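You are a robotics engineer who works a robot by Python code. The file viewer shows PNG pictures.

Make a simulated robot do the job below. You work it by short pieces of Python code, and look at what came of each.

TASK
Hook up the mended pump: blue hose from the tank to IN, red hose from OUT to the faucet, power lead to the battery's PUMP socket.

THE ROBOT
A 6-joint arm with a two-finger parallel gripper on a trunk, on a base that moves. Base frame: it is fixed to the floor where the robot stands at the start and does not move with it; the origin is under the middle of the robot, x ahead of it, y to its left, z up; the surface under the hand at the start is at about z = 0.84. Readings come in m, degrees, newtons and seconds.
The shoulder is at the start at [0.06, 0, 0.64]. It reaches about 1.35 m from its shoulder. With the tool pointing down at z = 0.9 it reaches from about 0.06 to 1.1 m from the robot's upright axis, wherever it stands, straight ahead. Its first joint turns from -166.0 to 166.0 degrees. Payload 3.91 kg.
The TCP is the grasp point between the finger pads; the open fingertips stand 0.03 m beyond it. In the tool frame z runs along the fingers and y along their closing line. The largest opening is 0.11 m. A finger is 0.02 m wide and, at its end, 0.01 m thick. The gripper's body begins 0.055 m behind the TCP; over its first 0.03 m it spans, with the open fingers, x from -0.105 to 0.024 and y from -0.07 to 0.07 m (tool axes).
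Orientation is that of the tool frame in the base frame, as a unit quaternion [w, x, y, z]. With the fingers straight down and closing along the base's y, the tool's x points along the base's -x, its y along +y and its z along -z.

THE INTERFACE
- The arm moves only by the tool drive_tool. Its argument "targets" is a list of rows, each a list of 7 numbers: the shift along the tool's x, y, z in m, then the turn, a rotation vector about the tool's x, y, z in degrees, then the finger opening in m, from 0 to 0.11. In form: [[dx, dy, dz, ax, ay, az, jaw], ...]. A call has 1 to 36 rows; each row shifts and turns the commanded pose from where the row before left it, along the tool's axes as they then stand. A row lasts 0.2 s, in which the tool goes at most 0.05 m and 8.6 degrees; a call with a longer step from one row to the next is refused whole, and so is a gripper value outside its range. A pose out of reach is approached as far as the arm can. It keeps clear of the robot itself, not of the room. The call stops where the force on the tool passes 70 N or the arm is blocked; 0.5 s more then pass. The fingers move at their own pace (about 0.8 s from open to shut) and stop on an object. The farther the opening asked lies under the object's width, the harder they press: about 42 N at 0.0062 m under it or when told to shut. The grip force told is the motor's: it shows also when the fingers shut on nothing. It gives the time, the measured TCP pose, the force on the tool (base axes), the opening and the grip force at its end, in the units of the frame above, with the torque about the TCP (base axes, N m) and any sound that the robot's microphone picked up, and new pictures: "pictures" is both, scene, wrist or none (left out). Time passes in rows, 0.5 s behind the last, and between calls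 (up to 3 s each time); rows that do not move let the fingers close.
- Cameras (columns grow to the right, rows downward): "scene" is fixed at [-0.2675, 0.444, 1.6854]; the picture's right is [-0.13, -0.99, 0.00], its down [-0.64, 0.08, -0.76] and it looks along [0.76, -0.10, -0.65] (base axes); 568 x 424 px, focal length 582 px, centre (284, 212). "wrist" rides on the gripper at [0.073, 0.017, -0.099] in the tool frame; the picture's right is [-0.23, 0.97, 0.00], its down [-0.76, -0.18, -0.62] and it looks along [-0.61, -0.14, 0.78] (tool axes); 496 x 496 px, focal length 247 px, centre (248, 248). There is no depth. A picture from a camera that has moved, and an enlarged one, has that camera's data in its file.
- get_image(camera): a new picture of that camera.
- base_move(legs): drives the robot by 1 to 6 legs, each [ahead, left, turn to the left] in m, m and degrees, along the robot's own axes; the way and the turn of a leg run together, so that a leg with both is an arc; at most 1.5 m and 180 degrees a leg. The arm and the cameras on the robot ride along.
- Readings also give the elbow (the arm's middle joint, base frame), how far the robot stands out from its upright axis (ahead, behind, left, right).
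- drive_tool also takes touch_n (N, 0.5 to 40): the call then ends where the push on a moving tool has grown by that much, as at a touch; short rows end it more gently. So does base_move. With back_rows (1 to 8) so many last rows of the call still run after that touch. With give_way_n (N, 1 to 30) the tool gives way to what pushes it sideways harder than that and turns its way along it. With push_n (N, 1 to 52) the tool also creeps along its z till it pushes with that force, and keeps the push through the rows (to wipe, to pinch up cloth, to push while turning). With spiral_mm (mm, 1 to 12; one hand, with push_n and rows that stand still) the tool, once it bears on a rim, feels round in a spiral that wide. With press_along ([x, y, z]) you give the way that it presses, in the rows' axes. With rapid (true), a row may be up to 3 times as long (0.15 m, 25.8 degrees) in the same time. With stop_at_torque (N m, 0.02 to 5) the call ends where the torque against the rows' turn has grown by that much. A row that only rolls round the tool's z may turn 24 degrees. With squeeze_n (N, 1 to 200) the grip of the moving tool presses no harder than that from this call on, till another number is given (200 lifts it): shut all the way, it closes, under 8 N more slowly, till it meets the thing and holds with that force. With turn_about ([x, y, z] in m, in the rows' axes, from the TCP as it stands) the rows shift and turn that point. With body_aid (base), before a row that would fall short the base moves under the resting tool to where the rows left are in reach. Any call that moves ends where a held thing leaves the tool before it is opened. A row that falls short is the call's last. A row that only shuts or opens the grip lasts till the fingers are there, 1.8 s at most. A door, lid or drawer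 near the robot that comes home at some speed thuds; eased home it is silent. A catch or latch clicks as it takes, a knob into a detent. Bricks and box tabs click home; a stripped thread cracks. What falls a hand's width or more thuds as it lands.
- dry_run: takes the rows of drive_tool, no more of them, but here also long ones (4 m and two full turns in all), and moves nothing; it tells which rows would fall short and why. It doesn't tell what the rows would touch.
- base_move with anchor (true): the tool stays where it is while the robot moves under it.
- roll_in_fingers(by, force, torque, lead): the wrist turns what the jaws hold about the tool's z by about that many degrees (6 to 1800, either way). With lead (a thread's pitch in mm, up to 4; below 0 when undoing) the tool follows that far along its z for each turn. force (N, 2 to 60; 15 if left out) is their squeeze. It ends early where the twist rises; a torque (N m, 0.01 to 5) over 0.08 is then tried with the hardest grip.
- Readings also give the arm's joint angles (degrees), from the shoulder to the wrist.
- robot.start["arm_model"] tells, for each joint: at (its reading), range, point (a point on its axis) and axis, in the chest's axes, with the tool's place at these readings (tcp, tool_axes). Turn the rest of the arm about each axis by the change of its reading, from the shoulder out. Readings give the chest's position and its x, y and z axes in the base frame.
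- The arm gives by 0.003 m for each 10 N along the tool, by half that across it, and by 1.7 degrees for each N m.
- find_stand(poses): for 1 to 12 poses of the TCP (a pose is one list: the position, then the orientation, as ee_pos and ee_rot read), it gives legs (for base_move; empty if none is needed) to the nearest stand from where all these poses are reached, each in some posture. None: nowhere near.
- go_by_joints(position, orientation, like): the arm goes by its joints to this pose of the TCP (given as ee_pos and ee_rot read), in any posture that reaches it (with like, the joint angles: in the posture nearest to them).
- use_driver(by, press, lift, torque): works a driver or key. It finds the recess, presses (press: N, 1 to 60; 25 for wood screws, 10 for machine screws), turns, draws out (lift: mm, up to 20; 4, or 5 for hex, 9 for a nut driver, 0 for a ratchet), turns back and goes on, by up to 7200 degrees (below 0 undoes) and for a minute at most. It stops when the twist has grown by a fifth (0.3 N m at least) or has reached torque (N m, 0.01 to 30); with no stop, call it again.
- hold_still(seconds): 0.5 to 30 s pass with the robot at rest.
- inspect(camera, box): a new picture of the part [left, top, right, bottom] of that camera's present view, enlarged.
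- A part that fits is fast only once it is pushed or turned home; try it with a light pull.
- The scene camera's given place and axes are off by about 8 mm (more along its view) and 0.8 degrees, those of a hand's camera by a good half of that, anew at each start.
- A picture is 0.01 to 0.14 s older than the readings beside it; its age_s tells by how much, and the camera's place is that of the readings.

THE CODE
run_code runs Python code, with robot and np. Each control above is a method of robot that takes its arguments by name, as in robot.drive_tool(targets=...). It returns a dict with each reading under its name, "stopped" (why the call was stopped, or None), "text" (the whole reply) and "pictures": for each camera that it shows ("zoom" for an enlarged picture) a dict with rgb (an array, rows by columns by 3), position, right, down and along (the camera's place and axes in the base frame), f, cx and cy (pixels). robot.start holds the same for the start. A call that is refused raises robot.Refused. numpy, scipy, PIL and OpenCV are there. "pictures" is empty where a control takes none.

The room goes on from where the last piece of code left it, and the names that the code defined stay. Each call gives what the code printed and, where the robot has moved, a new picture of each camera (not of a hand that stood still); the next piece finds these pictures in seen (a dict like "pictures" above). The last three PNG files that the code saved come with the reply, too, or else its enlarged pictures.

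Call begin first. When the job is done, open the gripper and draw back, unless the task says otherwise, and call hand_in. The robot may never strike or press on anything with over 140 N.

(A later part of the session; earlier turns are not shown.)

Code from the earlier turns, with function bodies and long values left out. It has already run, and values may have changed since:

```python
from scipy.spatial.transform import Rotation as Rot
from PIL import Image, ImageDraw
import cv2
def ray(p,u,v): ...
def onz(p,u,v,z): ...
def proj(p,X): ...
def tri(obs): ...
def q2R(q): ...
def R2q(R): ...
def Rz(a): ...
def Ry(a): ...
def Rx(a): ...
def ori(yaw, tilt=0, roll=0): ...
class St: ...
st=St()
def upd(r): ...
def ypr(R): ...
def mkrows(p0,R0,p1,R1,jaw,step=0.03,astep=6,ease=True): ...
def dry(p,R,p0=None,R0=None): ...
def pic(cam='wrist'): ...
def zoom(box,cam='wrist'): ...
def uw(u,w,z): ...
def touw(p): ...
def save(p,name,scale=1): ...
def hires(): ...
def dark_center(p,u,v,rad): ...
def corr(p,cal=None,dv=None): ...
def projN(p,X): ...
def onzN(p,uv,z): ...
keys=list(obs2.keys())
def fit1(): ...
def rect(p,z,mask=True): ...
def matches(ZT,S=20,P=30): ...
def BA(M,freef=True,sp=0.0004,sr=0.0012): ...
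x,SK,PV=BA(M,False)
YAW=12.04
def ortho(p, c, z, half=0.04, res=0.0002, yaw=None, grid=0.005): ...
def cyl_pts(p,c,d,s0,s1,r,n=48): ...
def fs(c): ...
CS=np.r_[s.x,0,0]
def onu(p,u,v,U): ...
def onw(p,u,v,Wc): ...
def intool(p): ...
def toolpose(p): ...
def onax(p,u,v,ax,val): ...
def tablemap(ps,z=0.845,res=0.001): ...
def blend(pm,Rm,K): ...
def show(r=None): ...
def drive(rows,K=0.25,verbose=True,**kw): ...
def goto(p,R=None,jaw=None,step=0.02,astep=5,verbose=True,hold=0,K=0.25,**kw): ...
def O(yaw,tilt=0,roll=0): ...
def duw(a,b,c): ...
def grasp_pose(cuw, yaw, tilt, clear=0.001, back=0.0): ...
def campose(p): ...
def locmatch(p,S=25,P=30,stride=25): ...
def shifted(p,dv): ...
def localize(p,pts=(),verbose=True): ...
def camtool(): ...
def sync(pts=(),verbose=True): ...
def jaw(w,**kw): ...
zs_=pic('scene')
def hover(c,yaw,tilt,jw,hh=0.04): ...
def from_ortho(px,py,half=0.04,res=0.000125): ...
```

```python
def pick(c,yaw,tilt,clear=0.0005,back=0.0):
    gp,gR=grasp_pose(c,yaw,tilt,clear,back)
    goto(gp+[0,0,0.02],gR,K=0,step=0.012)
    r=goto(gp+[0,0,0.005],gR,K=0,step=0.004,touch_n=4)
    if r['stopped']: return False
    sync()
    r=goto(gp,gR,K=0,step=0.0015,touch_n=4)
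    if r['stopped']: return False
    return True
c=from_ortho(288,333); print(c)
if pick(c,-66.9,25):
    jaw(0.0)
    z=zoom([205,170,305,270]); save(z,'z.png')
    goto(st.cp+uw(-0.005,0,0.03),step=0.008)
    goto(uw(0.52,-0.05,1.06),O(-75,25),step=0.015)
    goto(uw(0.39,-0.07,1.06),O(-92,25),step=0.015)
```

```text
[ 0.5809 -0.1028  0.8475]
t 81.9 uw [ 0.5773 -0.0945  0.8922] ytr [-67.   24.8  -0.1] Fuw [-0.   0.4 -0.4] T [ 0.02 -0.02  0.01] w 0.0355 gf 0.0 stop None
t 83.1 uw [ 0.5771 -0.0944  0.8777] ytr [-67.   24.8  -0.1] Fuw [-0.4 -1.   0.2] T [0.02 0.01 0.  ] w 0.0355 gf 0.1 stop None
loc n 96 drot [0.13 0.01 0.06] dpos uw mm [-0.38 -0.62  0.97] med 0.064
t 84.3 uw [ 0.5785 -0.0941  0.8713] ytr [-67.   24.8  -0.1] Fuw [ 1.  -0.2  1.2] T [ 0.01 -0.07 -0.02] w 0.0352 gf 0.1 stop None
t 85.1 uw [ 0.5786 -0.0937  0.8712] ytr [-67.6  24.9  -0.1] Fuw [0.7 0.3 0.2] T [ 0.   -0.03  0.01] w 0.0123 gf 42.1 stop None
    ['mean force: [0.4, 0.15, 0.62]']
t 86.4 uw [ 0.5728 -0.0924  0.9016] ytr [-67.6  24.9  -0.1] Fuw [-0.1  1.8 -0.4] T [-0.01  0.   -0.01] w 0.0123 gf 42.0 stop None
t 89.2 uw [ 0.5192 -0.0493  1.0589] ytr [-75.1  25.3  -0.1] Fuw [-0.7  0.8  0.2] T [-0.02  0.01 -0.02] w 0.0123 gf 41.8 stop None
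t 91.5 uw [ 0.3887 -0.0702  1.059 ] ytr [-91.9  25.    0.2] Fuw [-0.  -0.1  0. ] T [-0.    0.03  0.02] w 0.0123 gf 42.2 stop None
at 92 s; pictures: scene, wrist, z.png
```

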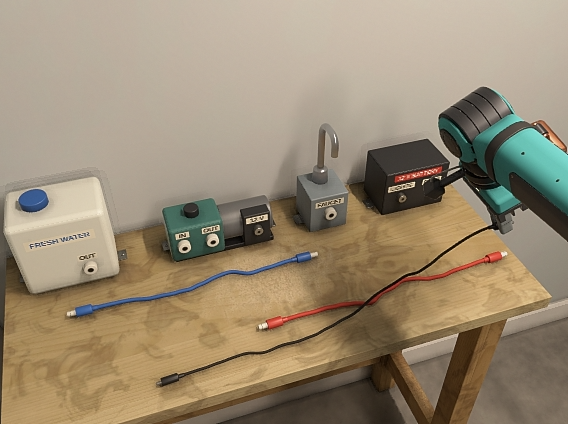

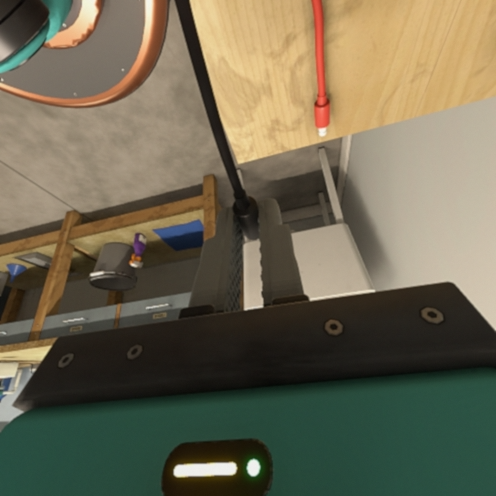

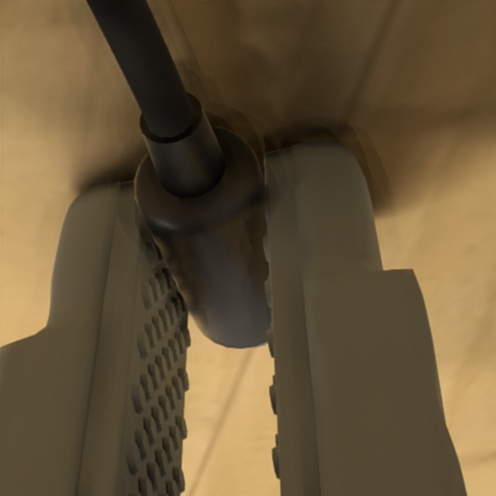

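```python
goto(uw(0.385,-0.115,0.96),O(-92,25),step=0.012)
goto(uw(0.395,-0.14,0.89),O(-90,25),step=0.012)
goto(uw(0.397,-0.145,0.879),step=0.006)
goto(uw(0.397,-0.145,0.8725),step=0.002,touch_n=3)
jaw(0.035)
goto(st.cp+[0,0,0.10],step=0.02)
goto(uw(0.45,-0.15,1.05),O(0,10),step=0.035,astep=6)
zs_=pic('scene'); tablemap(corr(zs_,CS)).save('map.png')
```

```text
t 97.3 uw [ 0.3859 -0.1151  0.9603] ytr [-91.9  25.2   0.2] Fuw [-1.2  0.3  0.2] T [-0.02  0.01 -0.03] w 0.0123 gf 42.1 stop None
t 99.2 uw [ 0.3933 -0.1372  0.8917] ytr [-90.2  24.9  -0.3] Fuw [-0.2 -0.2 -0.9] T [-0.03 -0.01  0.01] w 0.0123 gf 42.2 stop None
t 100.4 uw [ 0.3991 -0.1452  0.8809] ytr [-90.2  24.9  -0.3] Fuw [ 0.9 -0.1  0.5] T [-0.01  0.    0.01] w 0.0123 gf 41.9 stop None
t 101.6 uw [ 0.3979 -0.1451  0.8728] ytr [-90.2  24.9  -0.3] Fuw [ 0.9 -0.2  0. ] T [-0.01 -0.02  0.02] w 0.0123 gf 41.9 stop None
t 102.2 uw [ 0.3975 -0.1448  0.8724] ytr [-90.2  24.9  -0.4] Fuw [-0.1 -0.3  2. ] T [-0.01 -0.03  0.  ] w 0.0353 gf 0.0 stop None
    ['mean force: [-0.71, 0.05, 1.26]']
t 103.8 uw [ 0.3968 -0.1448  0.9706] ytr [-90.1  24.8  -0.1] Fuw [0.  0.6 0.5] T [-0.01  0.    0.  ] w 0.0354 gf 0.1 stop None
t 107.4 uw [ 0.4496 -0.1497  1.0489] ytr [-0.1  9.9 -0. ] Fuw [ 0.2  0.7 -0.3] T [ 0.01 -0.    0.01] w 0.0354 gf 0.0 stop None
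at 107 s; pictures: scene, wrist, map.png
```

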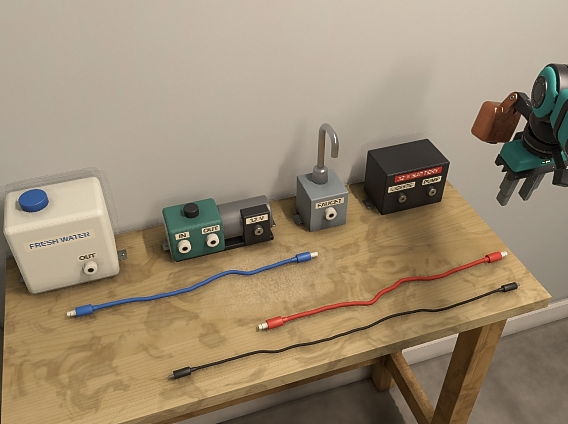

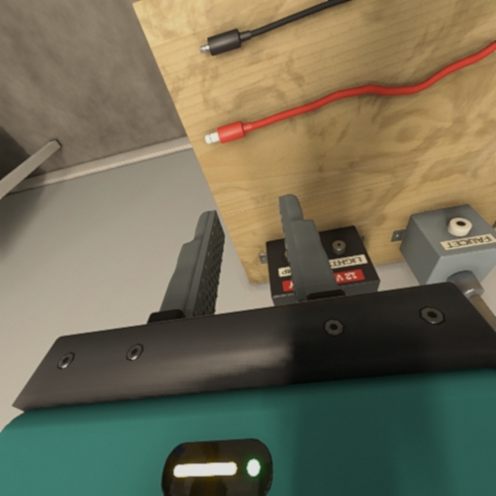

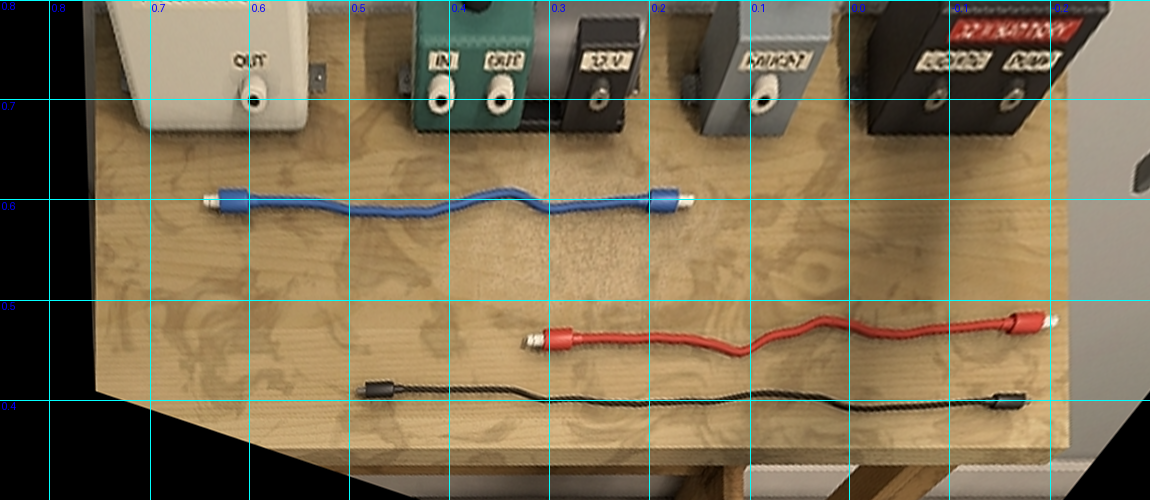

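```python
def dryseq(poses):
    rows=[];p,R=st.cp,st.cR
    for p1,R1 in poses:
        rows+=mkrows(p,R,p1,R1,st.jaw,0.2,30); p,R=np.array(p1),R1
    return robot.dry_run(targets=rows)['text']
gp,gR=grasp_pose([0.5955,0.616,0.8495],90,45); print(touw(gp), gR.T@(uw(0.5955,0.616,0.8495)-gp))
print(dryseq([(uw(0.50,0.55,1.0),O(90,45)),(gp,gR),(uw(0.55,0.6,0.95),O(45,45)),(uw(0.62,0.591,0.905),O(0,45))]))
print(dryseq([(uw(0.50,0.3,1.0),O(-90,30)),(uw(0.59,0.25,0.87),O(-90,30)),(uw(0.55,0.35,0.95),O(-45,30)),(uw(0.62,0.41,0.905),O(0,30))]))
print(dryseq([(uw(0.47,0.0,1.0),O(-90,45)),(uw(0.47,-0.08,0.87),O(-90,45)),(uw(0.52,0.05,0.95),O(-45,45)),(uw(0.62,0.107,0.905),O(0,45))]))
goto(uw(0.50,0.25,1.05),O(40,25),step=0.035,astep=6)
goto(uw(0.52,0.56,1.0),O(90,45),jaw=0.04,step=0.03,astep=6)
r=goto(uw(0.56,0.595,0.93),O(90,45),step=0.015)
print(r['joint angles'],r['elbow'])
q=sync(); st.og=(np.array([0.5955,0.616,0.8495]),90)
Image.fromarray(ortho(q,uw(0.5955,0.616,0),0.8495,yaw=YAW+90,half=0.04,res=0.000125)).save('o.png')
```

```text
[0.5955 0.6019 0.8698] [ 0.0043 -0.      0.0243]
every row is in reach
every row is in reach
every row is in reach
t 110.8 uw [0.5016 0.2493 1.0489] ytr [39.7 25.  -0.3] Fuw [ 0.2 -0.1 -0.5] T [ 0.02 -0.02  0.02] w 0.0354 gf 0.1 stop None
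t 113.6 uw [0.5211 0.5582 0.9987] ytr [89.7 44.6  0.1] Fuw [-1.  -0.4  0.6] T [0.03 0.   0.  ] w 0.0402 gf 0.0 stop None
t 115.3 uw [0.5596 0.5955 0.9275] ytr [90.  45.   0.1] Fuw [ 0.5  0.6 -0.5] T [-0.01  0.04 -0.03] w 0.0402 gf 0.1 stop None
[-54.7, 9.9, 0.0, 99.7, 46.2, 46.4, -73.2] [0.1449, 0.1207, 1.2144]
loc n 254 drot [0.06 0.16 0.24] dpos uw mm [ 1.11 -0.09 -1.73] med 0.034
at 115 s; pictures: scene, wrist, o.png
```

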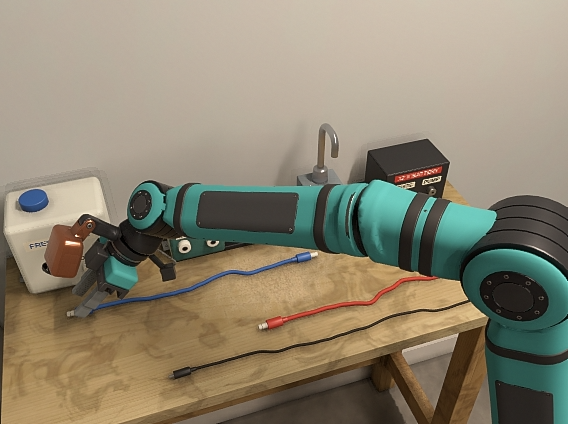

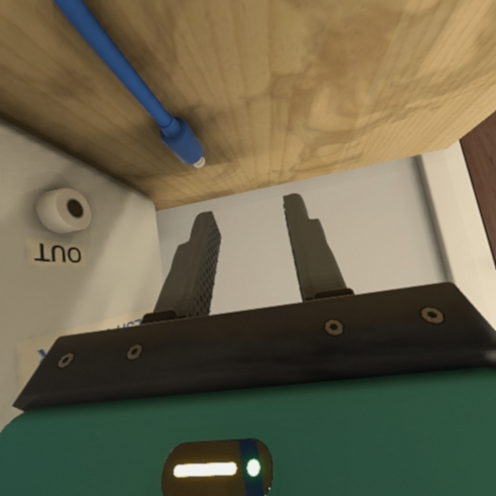

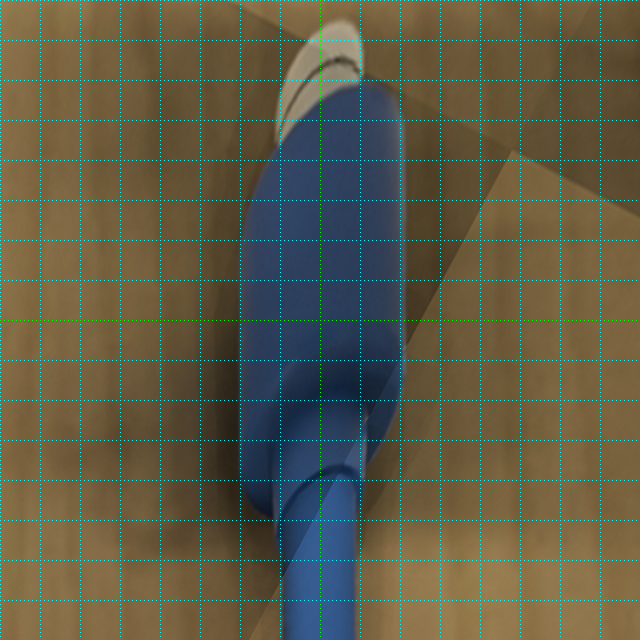

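```python
HOSE=[(-0.025,0.005),(-0.015,0.0053),(-0.015,0.0075),(-0.0135,0.009),(0.015,0.009),(0.015,0.00475),(0.025,0.00475),(0.0295,0.00475),(0.031,0.0035)]
POW=[(-0.024,0.003),(-0.014,0.0036),(-0.014,0.0056),(-0.0127,0.0068),(0.014,0.0068),(0.014,0.00275),(0.0225,0.00275),(0.024,0.0017)]
def overlay(p,c,d,prof,scale=2,col=(255,255,0),im=None):
    if im is None: im=Image.fromarray(p['rgb']).resize((p['rgb'].shape[1]*scale,p['rgb'].shape[0]*scale),Image.LANCZOS)
    dr=ImageDraw.Draw(im)
    for s_,r_ in prof:
        for a in cyl_pts(p,c,d,s_,s_,r_,60)[0]*scale: dr.point(tuple(a),fill=col); dr.point((a[0]+1,a[1]),fill=col)
    return im
c=np.array([0.5957,0.616,0.8495])
gp,gR=grasp_pose(c,90,45,0.0005)
goto(gp+[0,0,0.045],gR,step=0.008,touch_n=4)
ok=pick(c,90,45); print(ok)
q=sync(); z=campose(zoom([205,160,305,260]))
overlay(z,uw(*c),Rz(YAW+90)@[1,0,0],HOSE).save('z.png')
zs_=zoom([40,210,200,330],'scene'); save(zs_,'s.png',1.5)
```

```text
t 117.4 uw [0.5958 0.6006 0.9128] ytr [89.9 44.9 -0.1] Fuw [-0.1  0.   0.3] T [ 0.01  0.03 -0.01] w 0.0402 gf 0.1 stop None
t 118.4 uw [0.597  0.6028 0.8891] ytr [89.8 44.9 -0.2] Fuw [ 0.3  0.3 -0.2] T [-0.02 -0.03 -0.03] w 0.0402 gf 0.0 stop None
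t 120.0 uw [0.5952 0.6014 0.874 ] ytr [89.8 44.9 -0.2] Fuw [-0.   0.8  0.1] T [-0.04  0.01 -0.03] w 0.0402 gf 0.1 stop None
loc n 64 drot [-0.08 -0.1  -0.09] dpos uw mm [-0.14 -0.23  0.72] med 0.046
t 121.2 uw [0.5951 0.6017 0.8702] ytr [89.8 44.9 -0.2] Fuw [ 1.1 -0.1  0.4] T [0.01 0.01 0.01] w 0.0402 gf 0.1 stop None
True
loc n 47 drot [-0.12 -0.1  -0.12] dpos uw mm [-0.66 -0.37  1.76] med 0.064
at 121 s; pictures: scene, wrist, z.png, s.png
```

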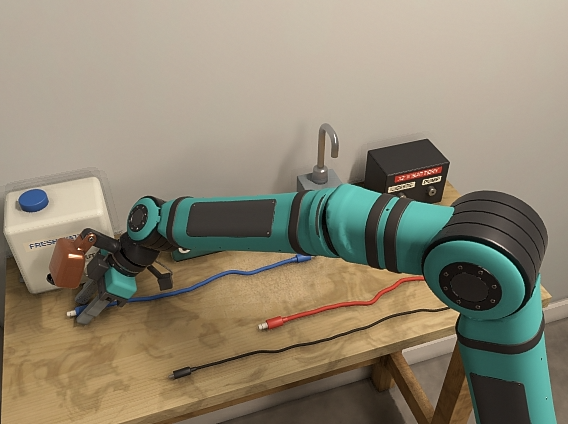

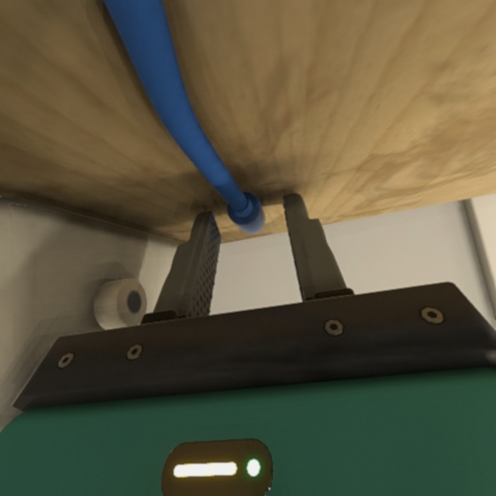

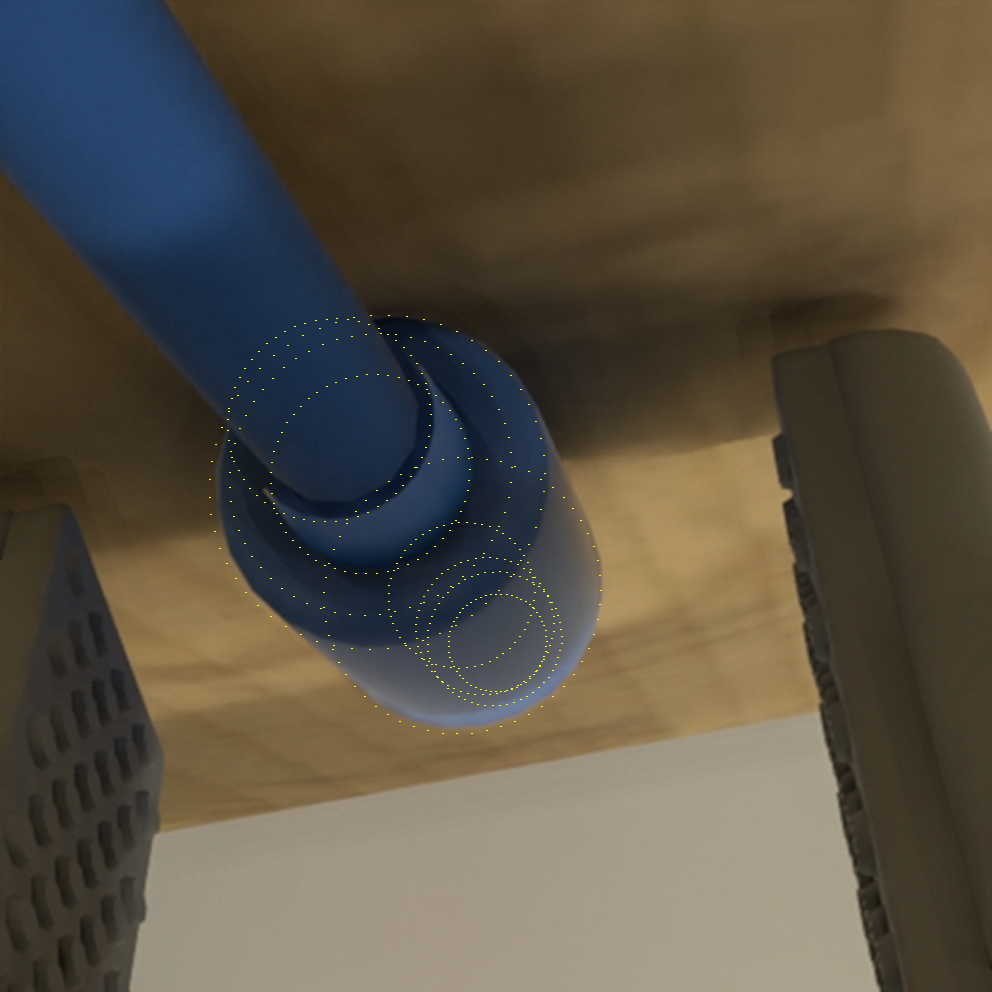

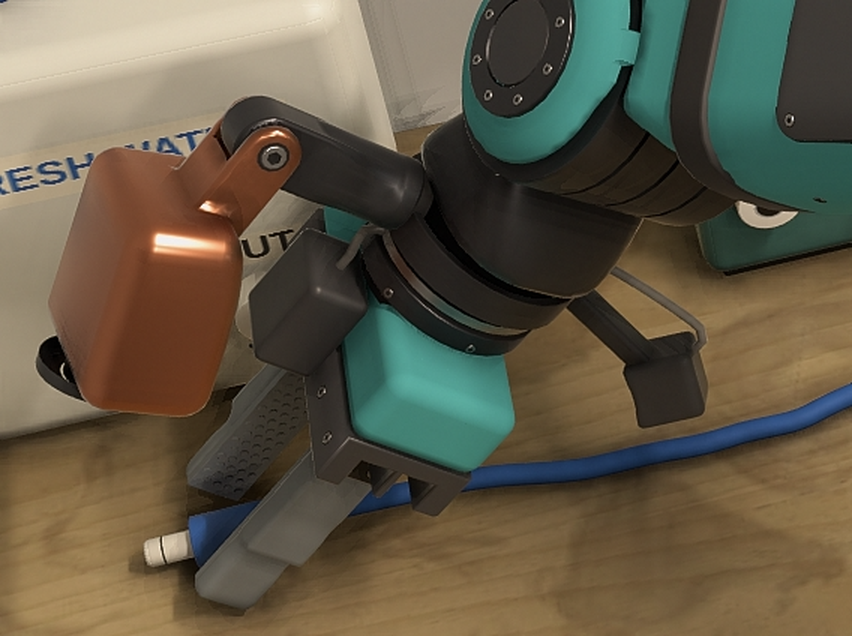

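```python
r=goto(st.cp+[0.0003,0,-0.004],K=0,step=0.0008,touch_n=1.5)
q=sync(); print(touw(st.cp))
jaw(0.0)
q=sync(); print(touw(st.cp))
z=campose(zoom([205,160,305,260]))
im1=overlay(z,uw(*c),Rz(YAW+90)@[1,0,0],HOSE)
st.pc=st.cR.T@(uw(*c)-st.cp); st.pd=st.cR.T@(Rz(YAW+90)@[1,0,0]); print(st.pc,st.pd)
goto(st.cp+uw(-0.005,0,0.02),step=0.005)
goto(st.cp+uw(-0.04,0,0.04),step=0.01)
z2=intool(zoom([205,160,305,260]))
im2=overlay(z2,st.pc,st.pd,HOSE)
Image.fromarray(np.hstack([np.array(im1),np.array(im2)])[200:850]).save('z.png')
```

```text
t 122.6 uw [0.5959 0.6019 0.8686] ytr [89.8 44.9 -0.2] Fuw [-0.1 -0.2 -0.2] T [ 0.01  0.04 -0.02] w 0.0402 gf 0.0 stop stopped in row 5: the force on the tool changed by as much as was asked; the commanded pose now lies on the row's line, as far along as the tool got
    ["stopped in row 5: the force on the tool changed by as much as was asked; the commanded pose now lies on the row's line, as far along as the tool got"]
loc n 43 drot [-0.09  0.12  0.02] dpos uw mm [-0.34 -0.5   0.26] med 0.039
[0.5955 0.6014 0.8687]
t 123.4 uw [0.5963 0.6016 0.8687] ytr [89.9 44.9 -0.1] Fuw [ 1.  -0.9  1.1] T [-0.01 -0.03 -0.02] w 0.016 gf 42.1 stop None
    ['mean force: [-0.04, 0.04, 0.22]']
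loc n 63 drot [-0.04  0.03 -0.  ] dpos uw mm [ 0.51 -0.22  0.22] med 0.045
[0.596  0.6012 0.8688]
[0.0031 0.0003 0.0241] [-0.709   0.0026  0.7052]
t 124.8 uw [0.5915 0.6    0.8885] ytr [89.9 44.9 -0.1] Fuw [ 1.  -0.2 -0.5] T [0.02 0.02 0.01] w 0.016 gf 42.5 stop None
t 126.4 uw [0.55   0.6002 0.9283] ytr [89.9 44.9 -0.1] Fuw [ 0.5 -0.9 -0.6] T [-0.   -0.02 -0.01] w 0.016 gf 42.0 stop None
at 126 s; pictures: scene, wrist, z.png
```

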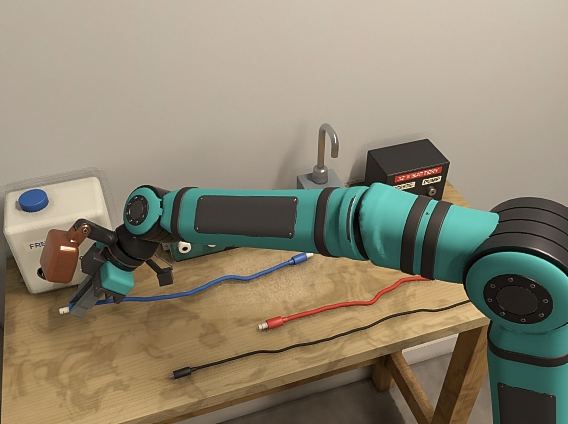

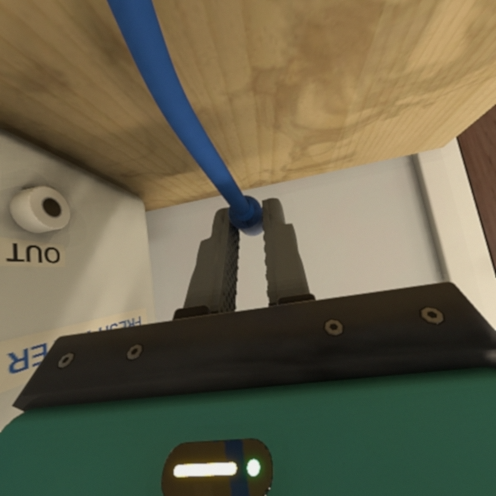

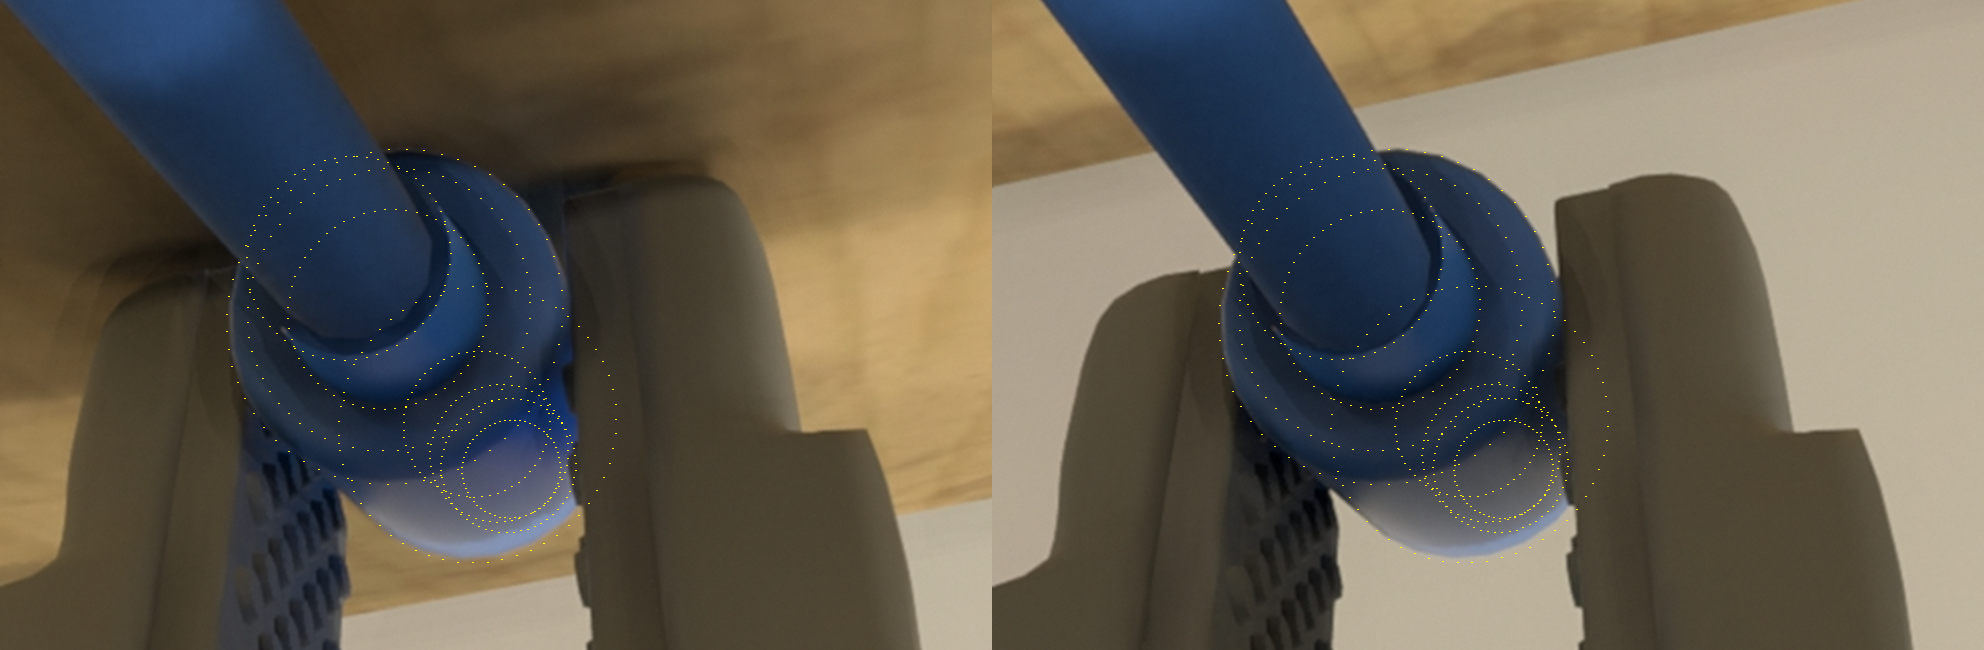

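```python
def plugpose(cuw,heading=0):
    # tool pose that puts the held plug level at cuw, pointing along heading
    tilt=np.degrees(np.arctan2(st.pd[2],-st.pd[0]))
    R=O(heading,tilt); d=R@st.pd; want=Rz(YAW+heading)@np.array([1.,0,0])
    ax=np.cross(d,want); R=Rot.from_rotvec(ax).as_matrix()@R
    return uw(*cuw)-R@st.pc,R
def plugnow():
    return touw(st.cp+st.cR@st.pc),touw(st.cR@st.pd)
SU={k:touw(SK[k]) for k in keys}
st.pd=np.array([-0.709,0,0.7052]); st.pd/=np.linalg.norm(st.pd)
goto(*plugpose([0.555,0.615,0.915],60),step=0.012,astep=4)
goto(*plugpose([0.575,0.60,0.905],25),step=0.012,astep=4)
goto(*plugpose(SU['TANK']+[-0.031-0.025,0,0.008],0),step=0.012,astep=4)
q=sync(); print(plugnow())
zs_=zoom([20,170,260,350],'scene'); save(zs_,'s.png',1.5)
```

```text
t 128.6 uw [0.5478 0.602  0.9352] ytr [59.9 44.8 -0.1] Fuw [ 0.4  0.7 -0.4] T [ 0.01 -0.01  0.04] w 0.016 gf 41.5 stop None
t 130.9 uw [0.561  0.5942 0.9248] ytr [25.1 44.9  0.1] Fuw [-1.   0.5  0.8] T [ 0.02 -0.    0.07] w 0.016 gf 42.2 stop None
t 132.9 uw [0.5821 0.5914 0.9154] ytr [ 0.1 45.2 -0.2] Fuw [-0.9 -2.2 -0.4] T [-0.08  0.02  0.09] w 0.016 gf 41.7 stop None
loc n 118 drot [ 0.02 -0.07  0.11] dpos uw mm [-0.63  0.21 -0.51] med 0.055
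(array([0.5976, 0.5916, 0.896 ]), array([1.    , 0.0022, 0.0027]))
at 137 s; pictures: scene, wrist, s.png
```

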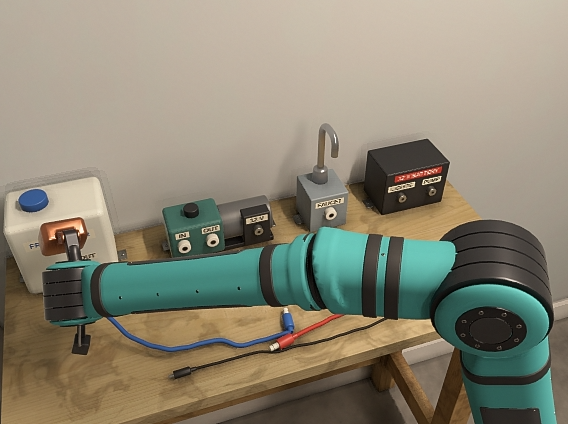

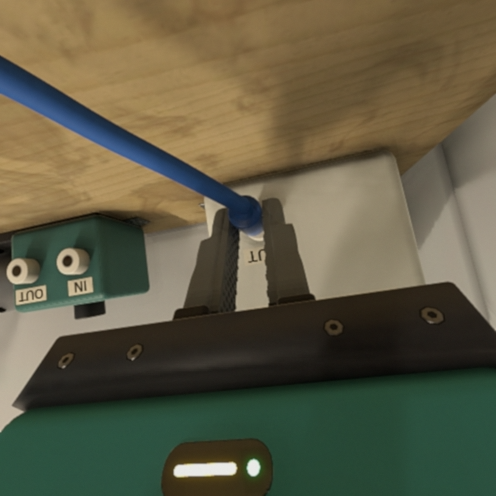

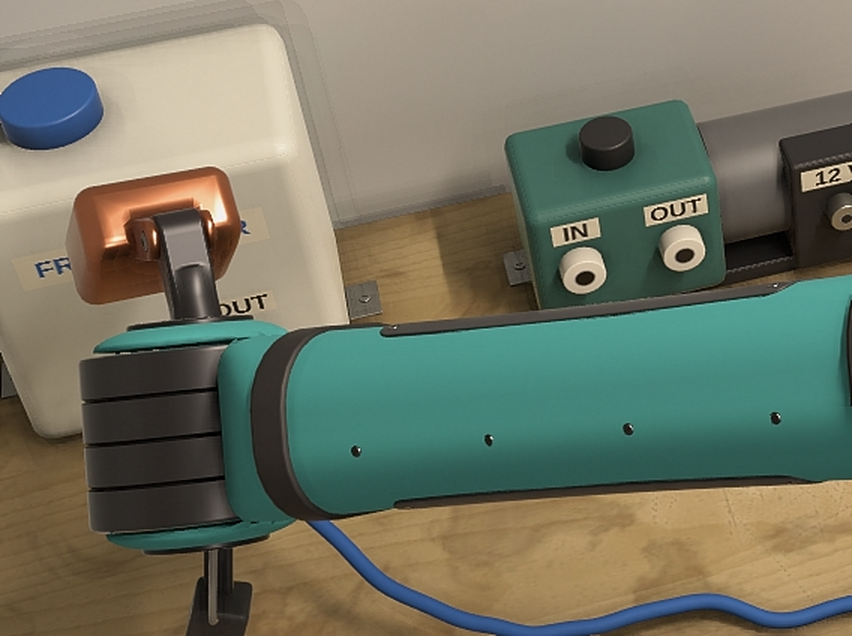

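```python
zs_=zoom([100,285,400,400],'scene'); save(zs_,'s.png',2)
z2=intool(zoom([205,160,305,260])); overlay(z2,st.pc,st.pd,HOSE).save('z.png')
zs_=pic('scene'); tablemap(corr(zs_,CS)).save('map.png')
print(robot.hold_still(seconds=1)['text'])
```

```text
t: 142.9
ee_pos: [0.4458, 0.7002, 0.9149]
ee_rot: [0.381, -0.097, 0.919, 0.04]
ft_force: [0.0, 0.9, -0.4]
mean force: [-0.06, 0.02, 0.02]
wrist_torque: [0.03, -0.03, 0.07]
width: 0.016
gripper_force: 42.3
joint angles: [-70.1, 13.1, 0.0, 96.9, -48.5, 53.4, 82.4]
elbow: [0.1196, 0.1698, 1.2063]
robot x, y, heading: [0.0008, -0.0003, -0.2]
stands out: [0.498, 0.305, 0.766, 0.305]
chest position: [0.0608, 0.0022, 0.6392]
chest axes: [[1.0, 0.0, -0.0021], [0.0, 1.0, -0.003], [0.0021, 0.003, 1.0]]
at 143 s; pictures: scene, wrist, s.png, z.png, map.png
```

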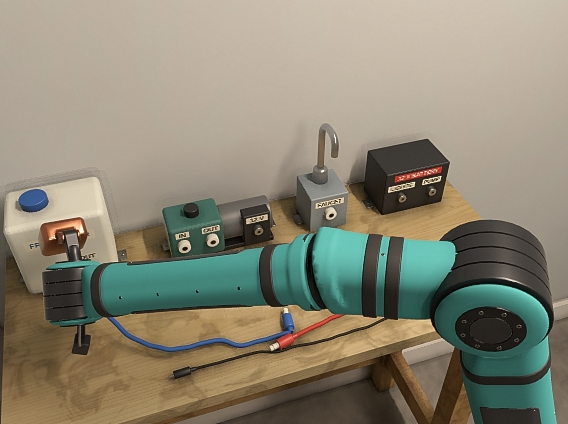

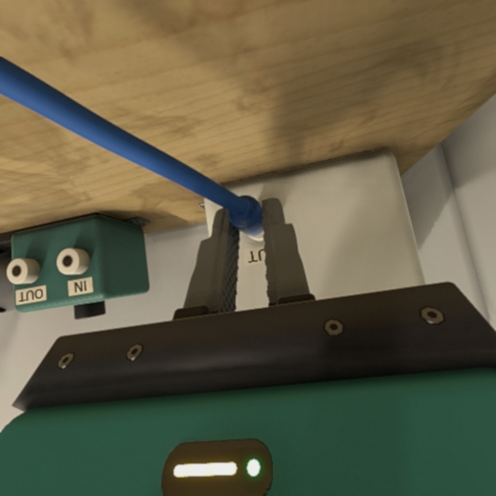

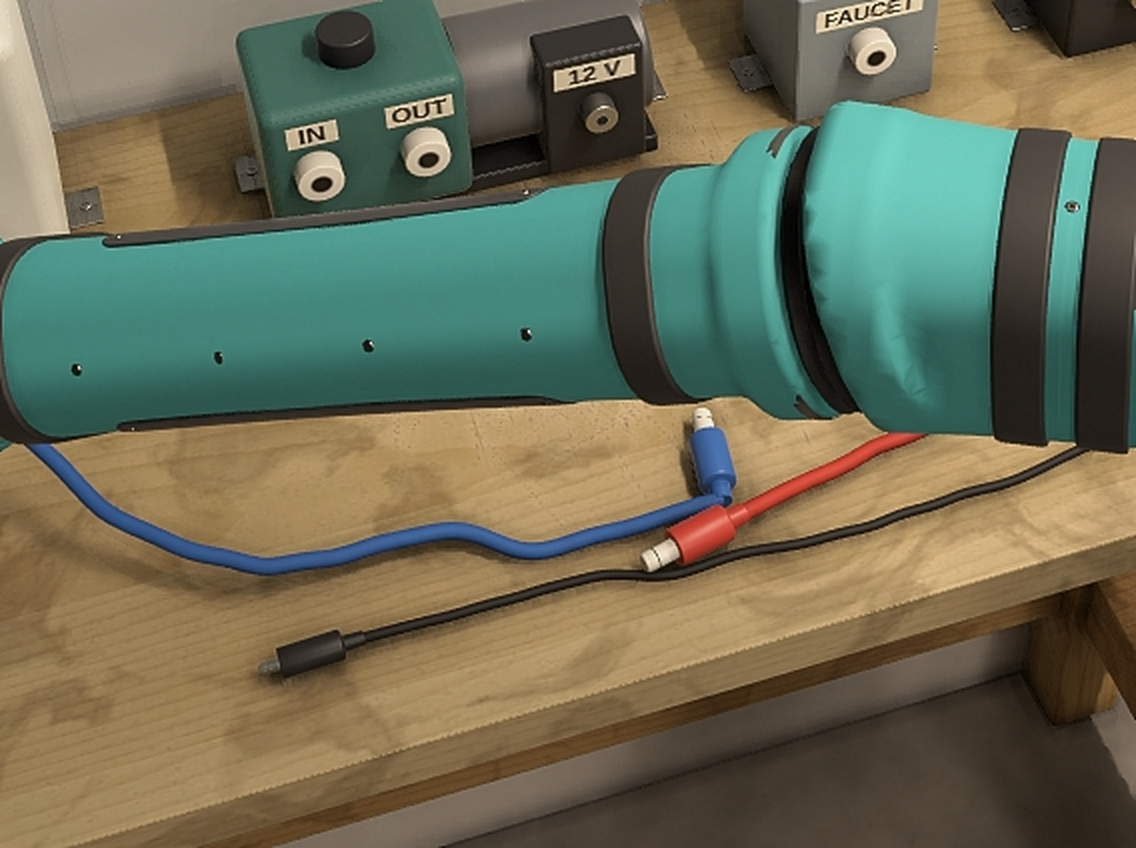

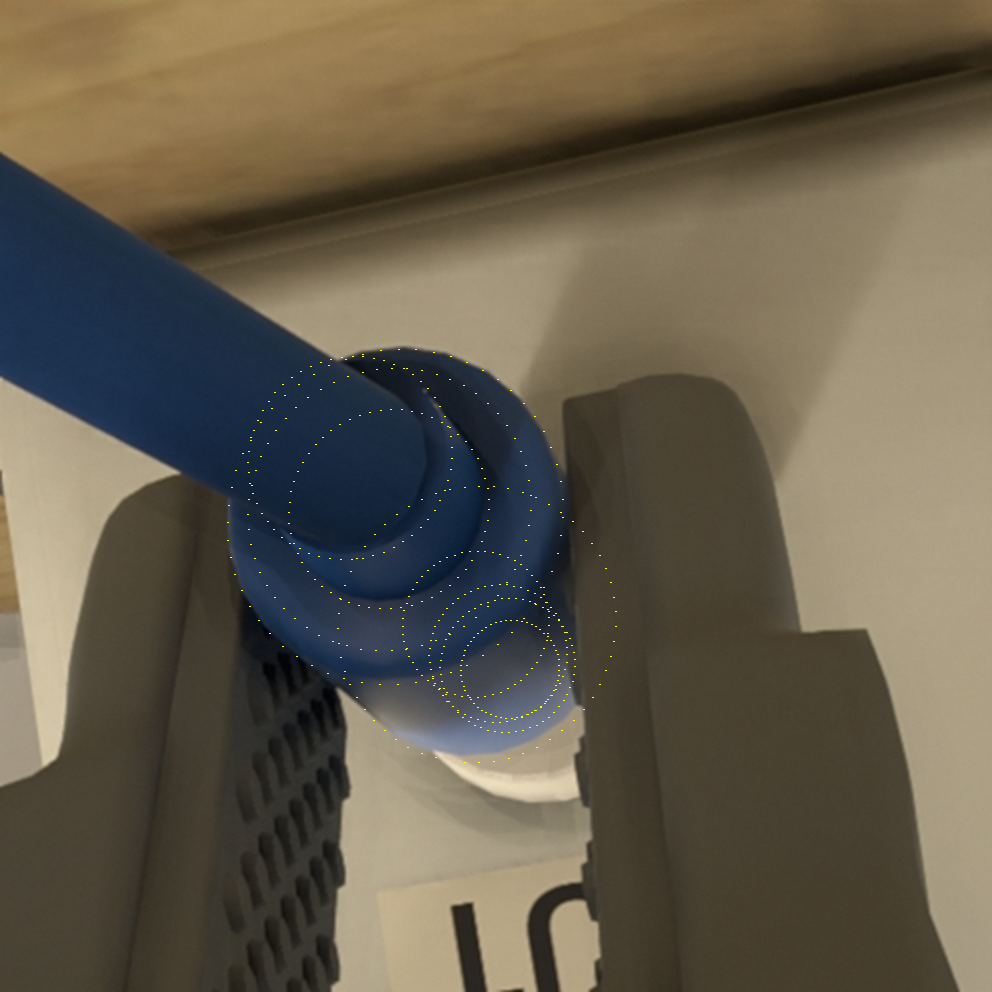

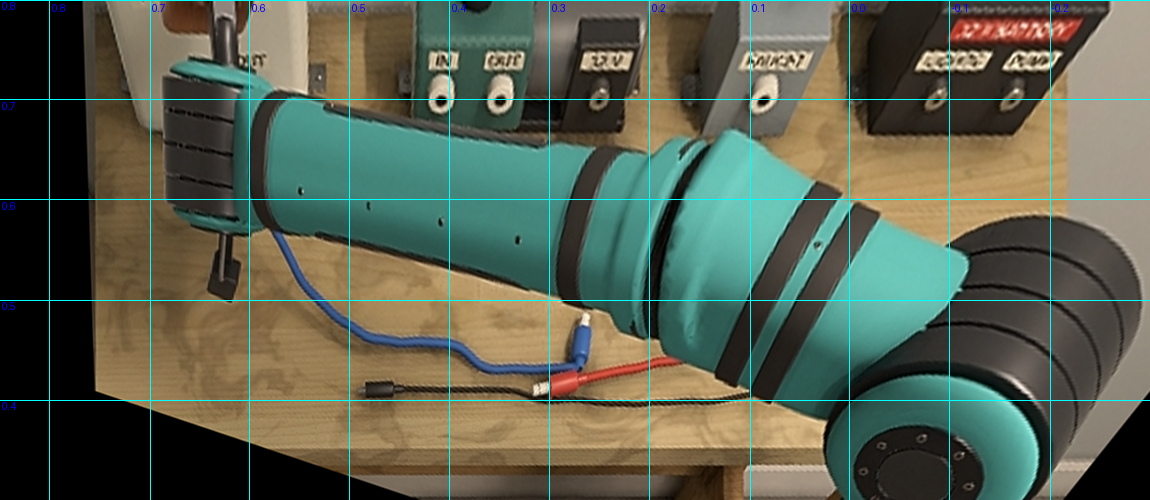

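```python
def face(p,U,w0,z0,hw=0.03,hz=0.015,res=0.0001):
    w_=w0+hw-(np.arange(int(round(2*hw/res)))+0.5)*res; z_=z0+hz-(np.arange(int(round(2*hz/res)))+0.5)*res
    Z,Wc=np.meshgrid(z_,w_,indexing='ij'); X=np.stack([np.full(Z.size,U),Wc.ravel(),Z.ravel()],-1)@Rz(YAW).T
    uv,a=projN(p,X)
    return cv2.remap(p['rgb'],(uv[:,0]-0.5).reshape(Z.shape).astype(np.float32),(uv[:,1]-0.5).reshape(Z.shape).astype(np.float32),cv2.INTER_CUBIC)
LV={'TANK':('i','j','k'),'IN':('h','k'),'OUT':('g','f','h','k'),'12V':('g','f','i'),'FAU':('e','c'),'PUMP':('c','n','d')}
LU={};tiles=[]
for k,vs in LV.items():
    best=[]
    for U in np.arange(0.662,0.676,0.0002):
        a=[face(PV[n],U,SU[k][1]+(0.008 if k=='FAU' else 0),0.9125,0.012,0.005,0.0002).astype(float).mean(2) for n in vs[:2]]
        best.append((np.corrcoef(a[0].ravel(),a[1].ravel())[0,1],U))
    LU[k]=max(best)[1]; print(k,np.round(max(best),4))
    tiles.append(face(PV[vs[0]],LU[k],SU[k][1],0.90,0.03,0.03,0.0002))
Image.fromarray(np.vstack([np.hstack(tiles[:3]),np.hstack(tiles[3:])])).save('f.png')
tiles=[face(PV[n],0.6546,SU[k][1],0.8884,0.015,0.015,0.0001) for k,n in (('TANK','i'),('OUT','g'),('PUMP','n'))]
Image.fromarray(np.hstack(tiles)).save('f2.png')
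```

```text
TANK [0.9855 0.6664]
IN [0.9862 0.6666]
OUT [0.9826 0.6664]
12V [0.9905 0.6664]
FAU [0.6677 0.6664]
PUMP [0.9818 0.6666]
at 143 s; pictures: f.png, f2.png
```

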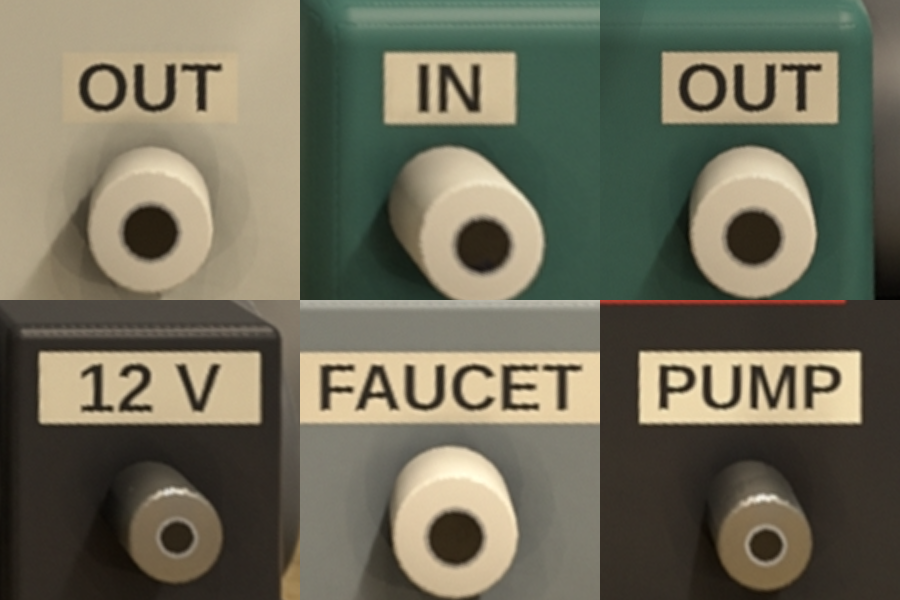

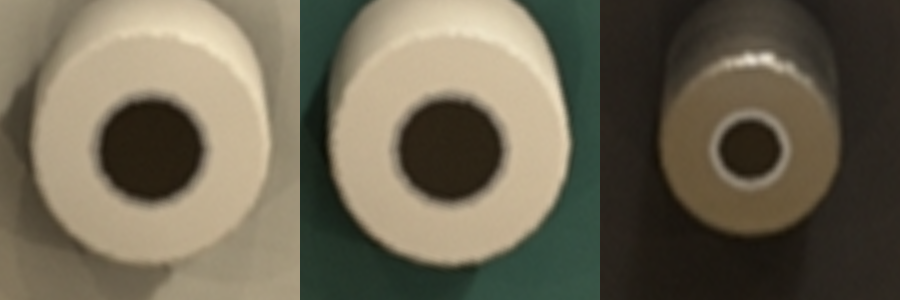

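```python
UF=0.66645
LW={'TANK':0.014,'IN':0.008,'OUT':0.014,'12V':0.014,'FAU':0.024,'PUMP':0.018}
def labelpts(p,verbose=False):
    out=[]
    for k,vs in LV.items():
        for dw in np.arange(-LW[k]+0.004,LW[k]-0.003,0.003):
            w0=SU[k][1]+dw; X=uw(UF,w0,0.9125); uv,a=projN(p,X)
            if a[0]<0.03 or a[0]>0.30 or not(30<uv[0,0]<p['rgb'].shape[1]-30 and 30<uv[0,1]<p['rgb'].shape[0]-30): continue
            t=face(PV[vs[0]],UF,w0,0.9125,0.005,0.0065,0.0002).astype(np.float32).mean(2)
            w=face(p,UF,w0,0.9125,0.009,0.0105,0.0002).astype(np.float32).mean(2)
            c=cv2.matchTemplate(w,t,cv2.TM_CCOEFF_NORMED); y,x=np.unravel_index(c.argmax(),c.shape)
            if c[y,x]<0.93 or min(x,y)<1 or max(x,y)>39: continue
            dy=0.5*(c[y-1,x]-c[y+1,x])/(c[y-1,x]-2*c[y,x]+c[y+1,x]); dx=0.5*(c[y,x-1]-c[y,x+1])/(c[y,x-1]-2*c[y,x]+c[y,x+1])
            off=np.array([0,-(x+dx-20),-(y+dy-20)])*0.0002
            u,v=proj(p,X+uw(*off)); out.append((p,u,v,X))
            if verbose: print(k,round(dw,3),round(float(c[y,x]),3),np.round(off*1000,2))
    return out
def sync(verbose=True,lab=True):
    h=hires(); p=campose(h); pts=labelpts(p) if lab else []
    q,dv=localize(p,pts,verbose)
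    if verbose and pts: print('   labels',len(pts),'res px',np.round(np.abs([proj(q,X)-[u,v] for _,u,v,X in pts]).max(0),2))
    T_=camtool(); C=np.array([q['right'],q['down'],q['along']]).T; Ct=np.array([T_['right'],T_['down'],T_['along']]).T
    st.cR=C@Ct.T; st.cp=q['position']-st.cR@T_['position']; st.h=q
    return q
_=labelpts(q,True)
st.pc=st.pc+np.array([0.00015,0,0.00015])
q=sync(); print(plugnow())
goto(*plugpose(SU['TANK']+[-0.031-0.006,0,0.0],0),step=0.005,K=0,hold=2)
q=sync(); print(plugnow(),SU['TANK'])
```

```text
TANK -0.01 0.988 [ 0.   -0.03  0.  ]
TANK -0.007 0.99 [ 0.   -0.02  0.  ]
IN -0.004 0.994 [0.   0.02 0.01]
IN -0.001 0.993 [0.   0.03 0.02]
IN 0.002 0.993 [0.   0.03 0.02]
IN 0.005 0.993 [0.   0.03 0.05]
OUT -0.01 0.984 [0.   0.1  0.02]
OUT -0.007 0.985 [0.   0.12 0.01]
OUT -0.004 0.986 [0.   0.11 0.01]
OUT -0.001 0.987 [0.   0.12 0.02]
OUT 0.002 0.988 [0.   0.12 0.03]
OUT 0.005 0.988 [0.   0.11 0.04]
OUT 0.008 0.989 [0.   0.12 0.03]
loc n 118 drot [ 0.14 -0.03 -0.03] dpos uw mm [ 0.05  0.34 -0.14] med 0.04
   labels 13 res px [0.1  0.19]
(array([0.5977, 0.592 , 0.8958]), array([1.    , 0.0016, 0.0037]))
t 151.2 uw [0.6037 0.5908 0.9079] ytr [ 0.  44.4  0.1] Fuw [-0.6 -0.7 -0.3] T [-0.01  0.02  0.06] w 0.016 gf 41.7 stop None
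    ['mean force: [-0.04, -0.34, -0.01]']
loc n 69 drot [0.1  0.36 0.17] dpos uw mm [ 1.31 -0.39  1.02] med 0.065
   labels 10 res px [0.34 0.47]
(array([0.6188, 0.5911, 0.8886]), array([ 1.    ,  0.0029, -0.0058])) [0.6546 0.591  0.8884]
at 152 s; pictures: scene, wrist, 288_zoom.png, 289_zoom.png, 290_zoom.png
```

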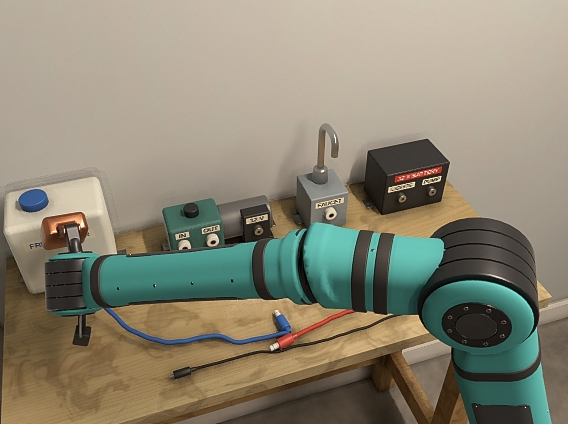

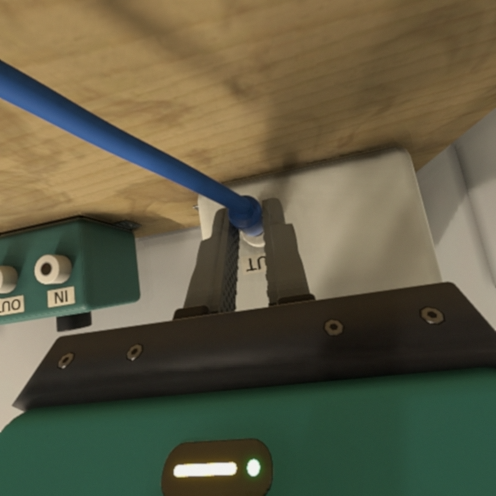

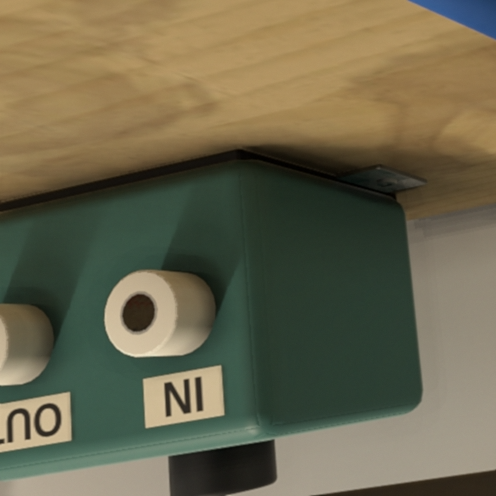

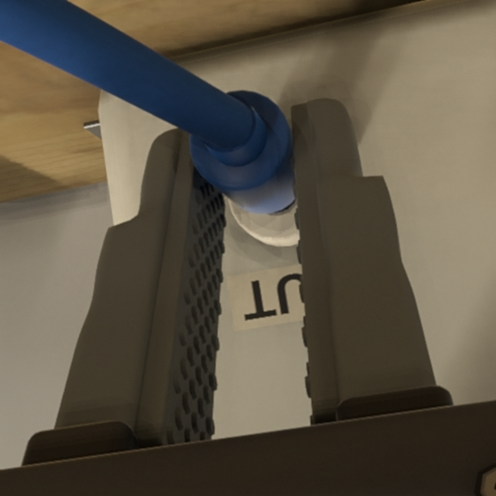

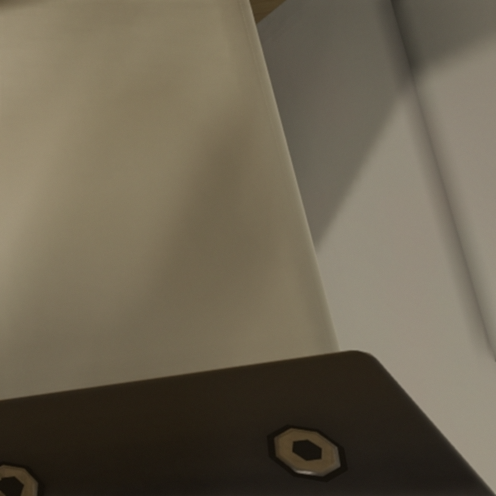

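```python
def push(d,touch,step=0.001,lat=(0,0)):
    r=goto(st.cp+uw(d,lat[0],lat[1]),K=0,step=step,touch_n=touch); return r
r=push(0.022,6)
q=sync(); print(plugnow())
z2=intool(zoom([205,165,305,265])); overlay(z2,st.pc,st.pd,HOSE).save('z.png')
```

```text
t 160.2 uw [0.6203 0.591  0.9077] ytr [ 0.2 44.6  0.2] Fuw [-0.4  0.8 -1. ] T [ 0.06 -0.21  0.1 ] w 0.016 gf 41.5 stop stopped in row 22: the force on the tool changed by as much as was asked; the commanded pose now lies on the row's line, as far along as the tool got
    ["stopped in row 22: the force on the tool changed by as much as was asked; the commanded pose now lies on the row's line, as far along as the tool got"]
loc n 54 drot [0.03 0.01 0.01] dpos uw mm [ 0.68 -0.81  0.28] med 0.067
   labels 7 res px [0.2  0.27]
(array([0.6357, 0.5907, 0.8884]), array([ 1.    ,  0.0038, -0.0047]))
at 160 s; pictures: scene, wrist, z.png
```

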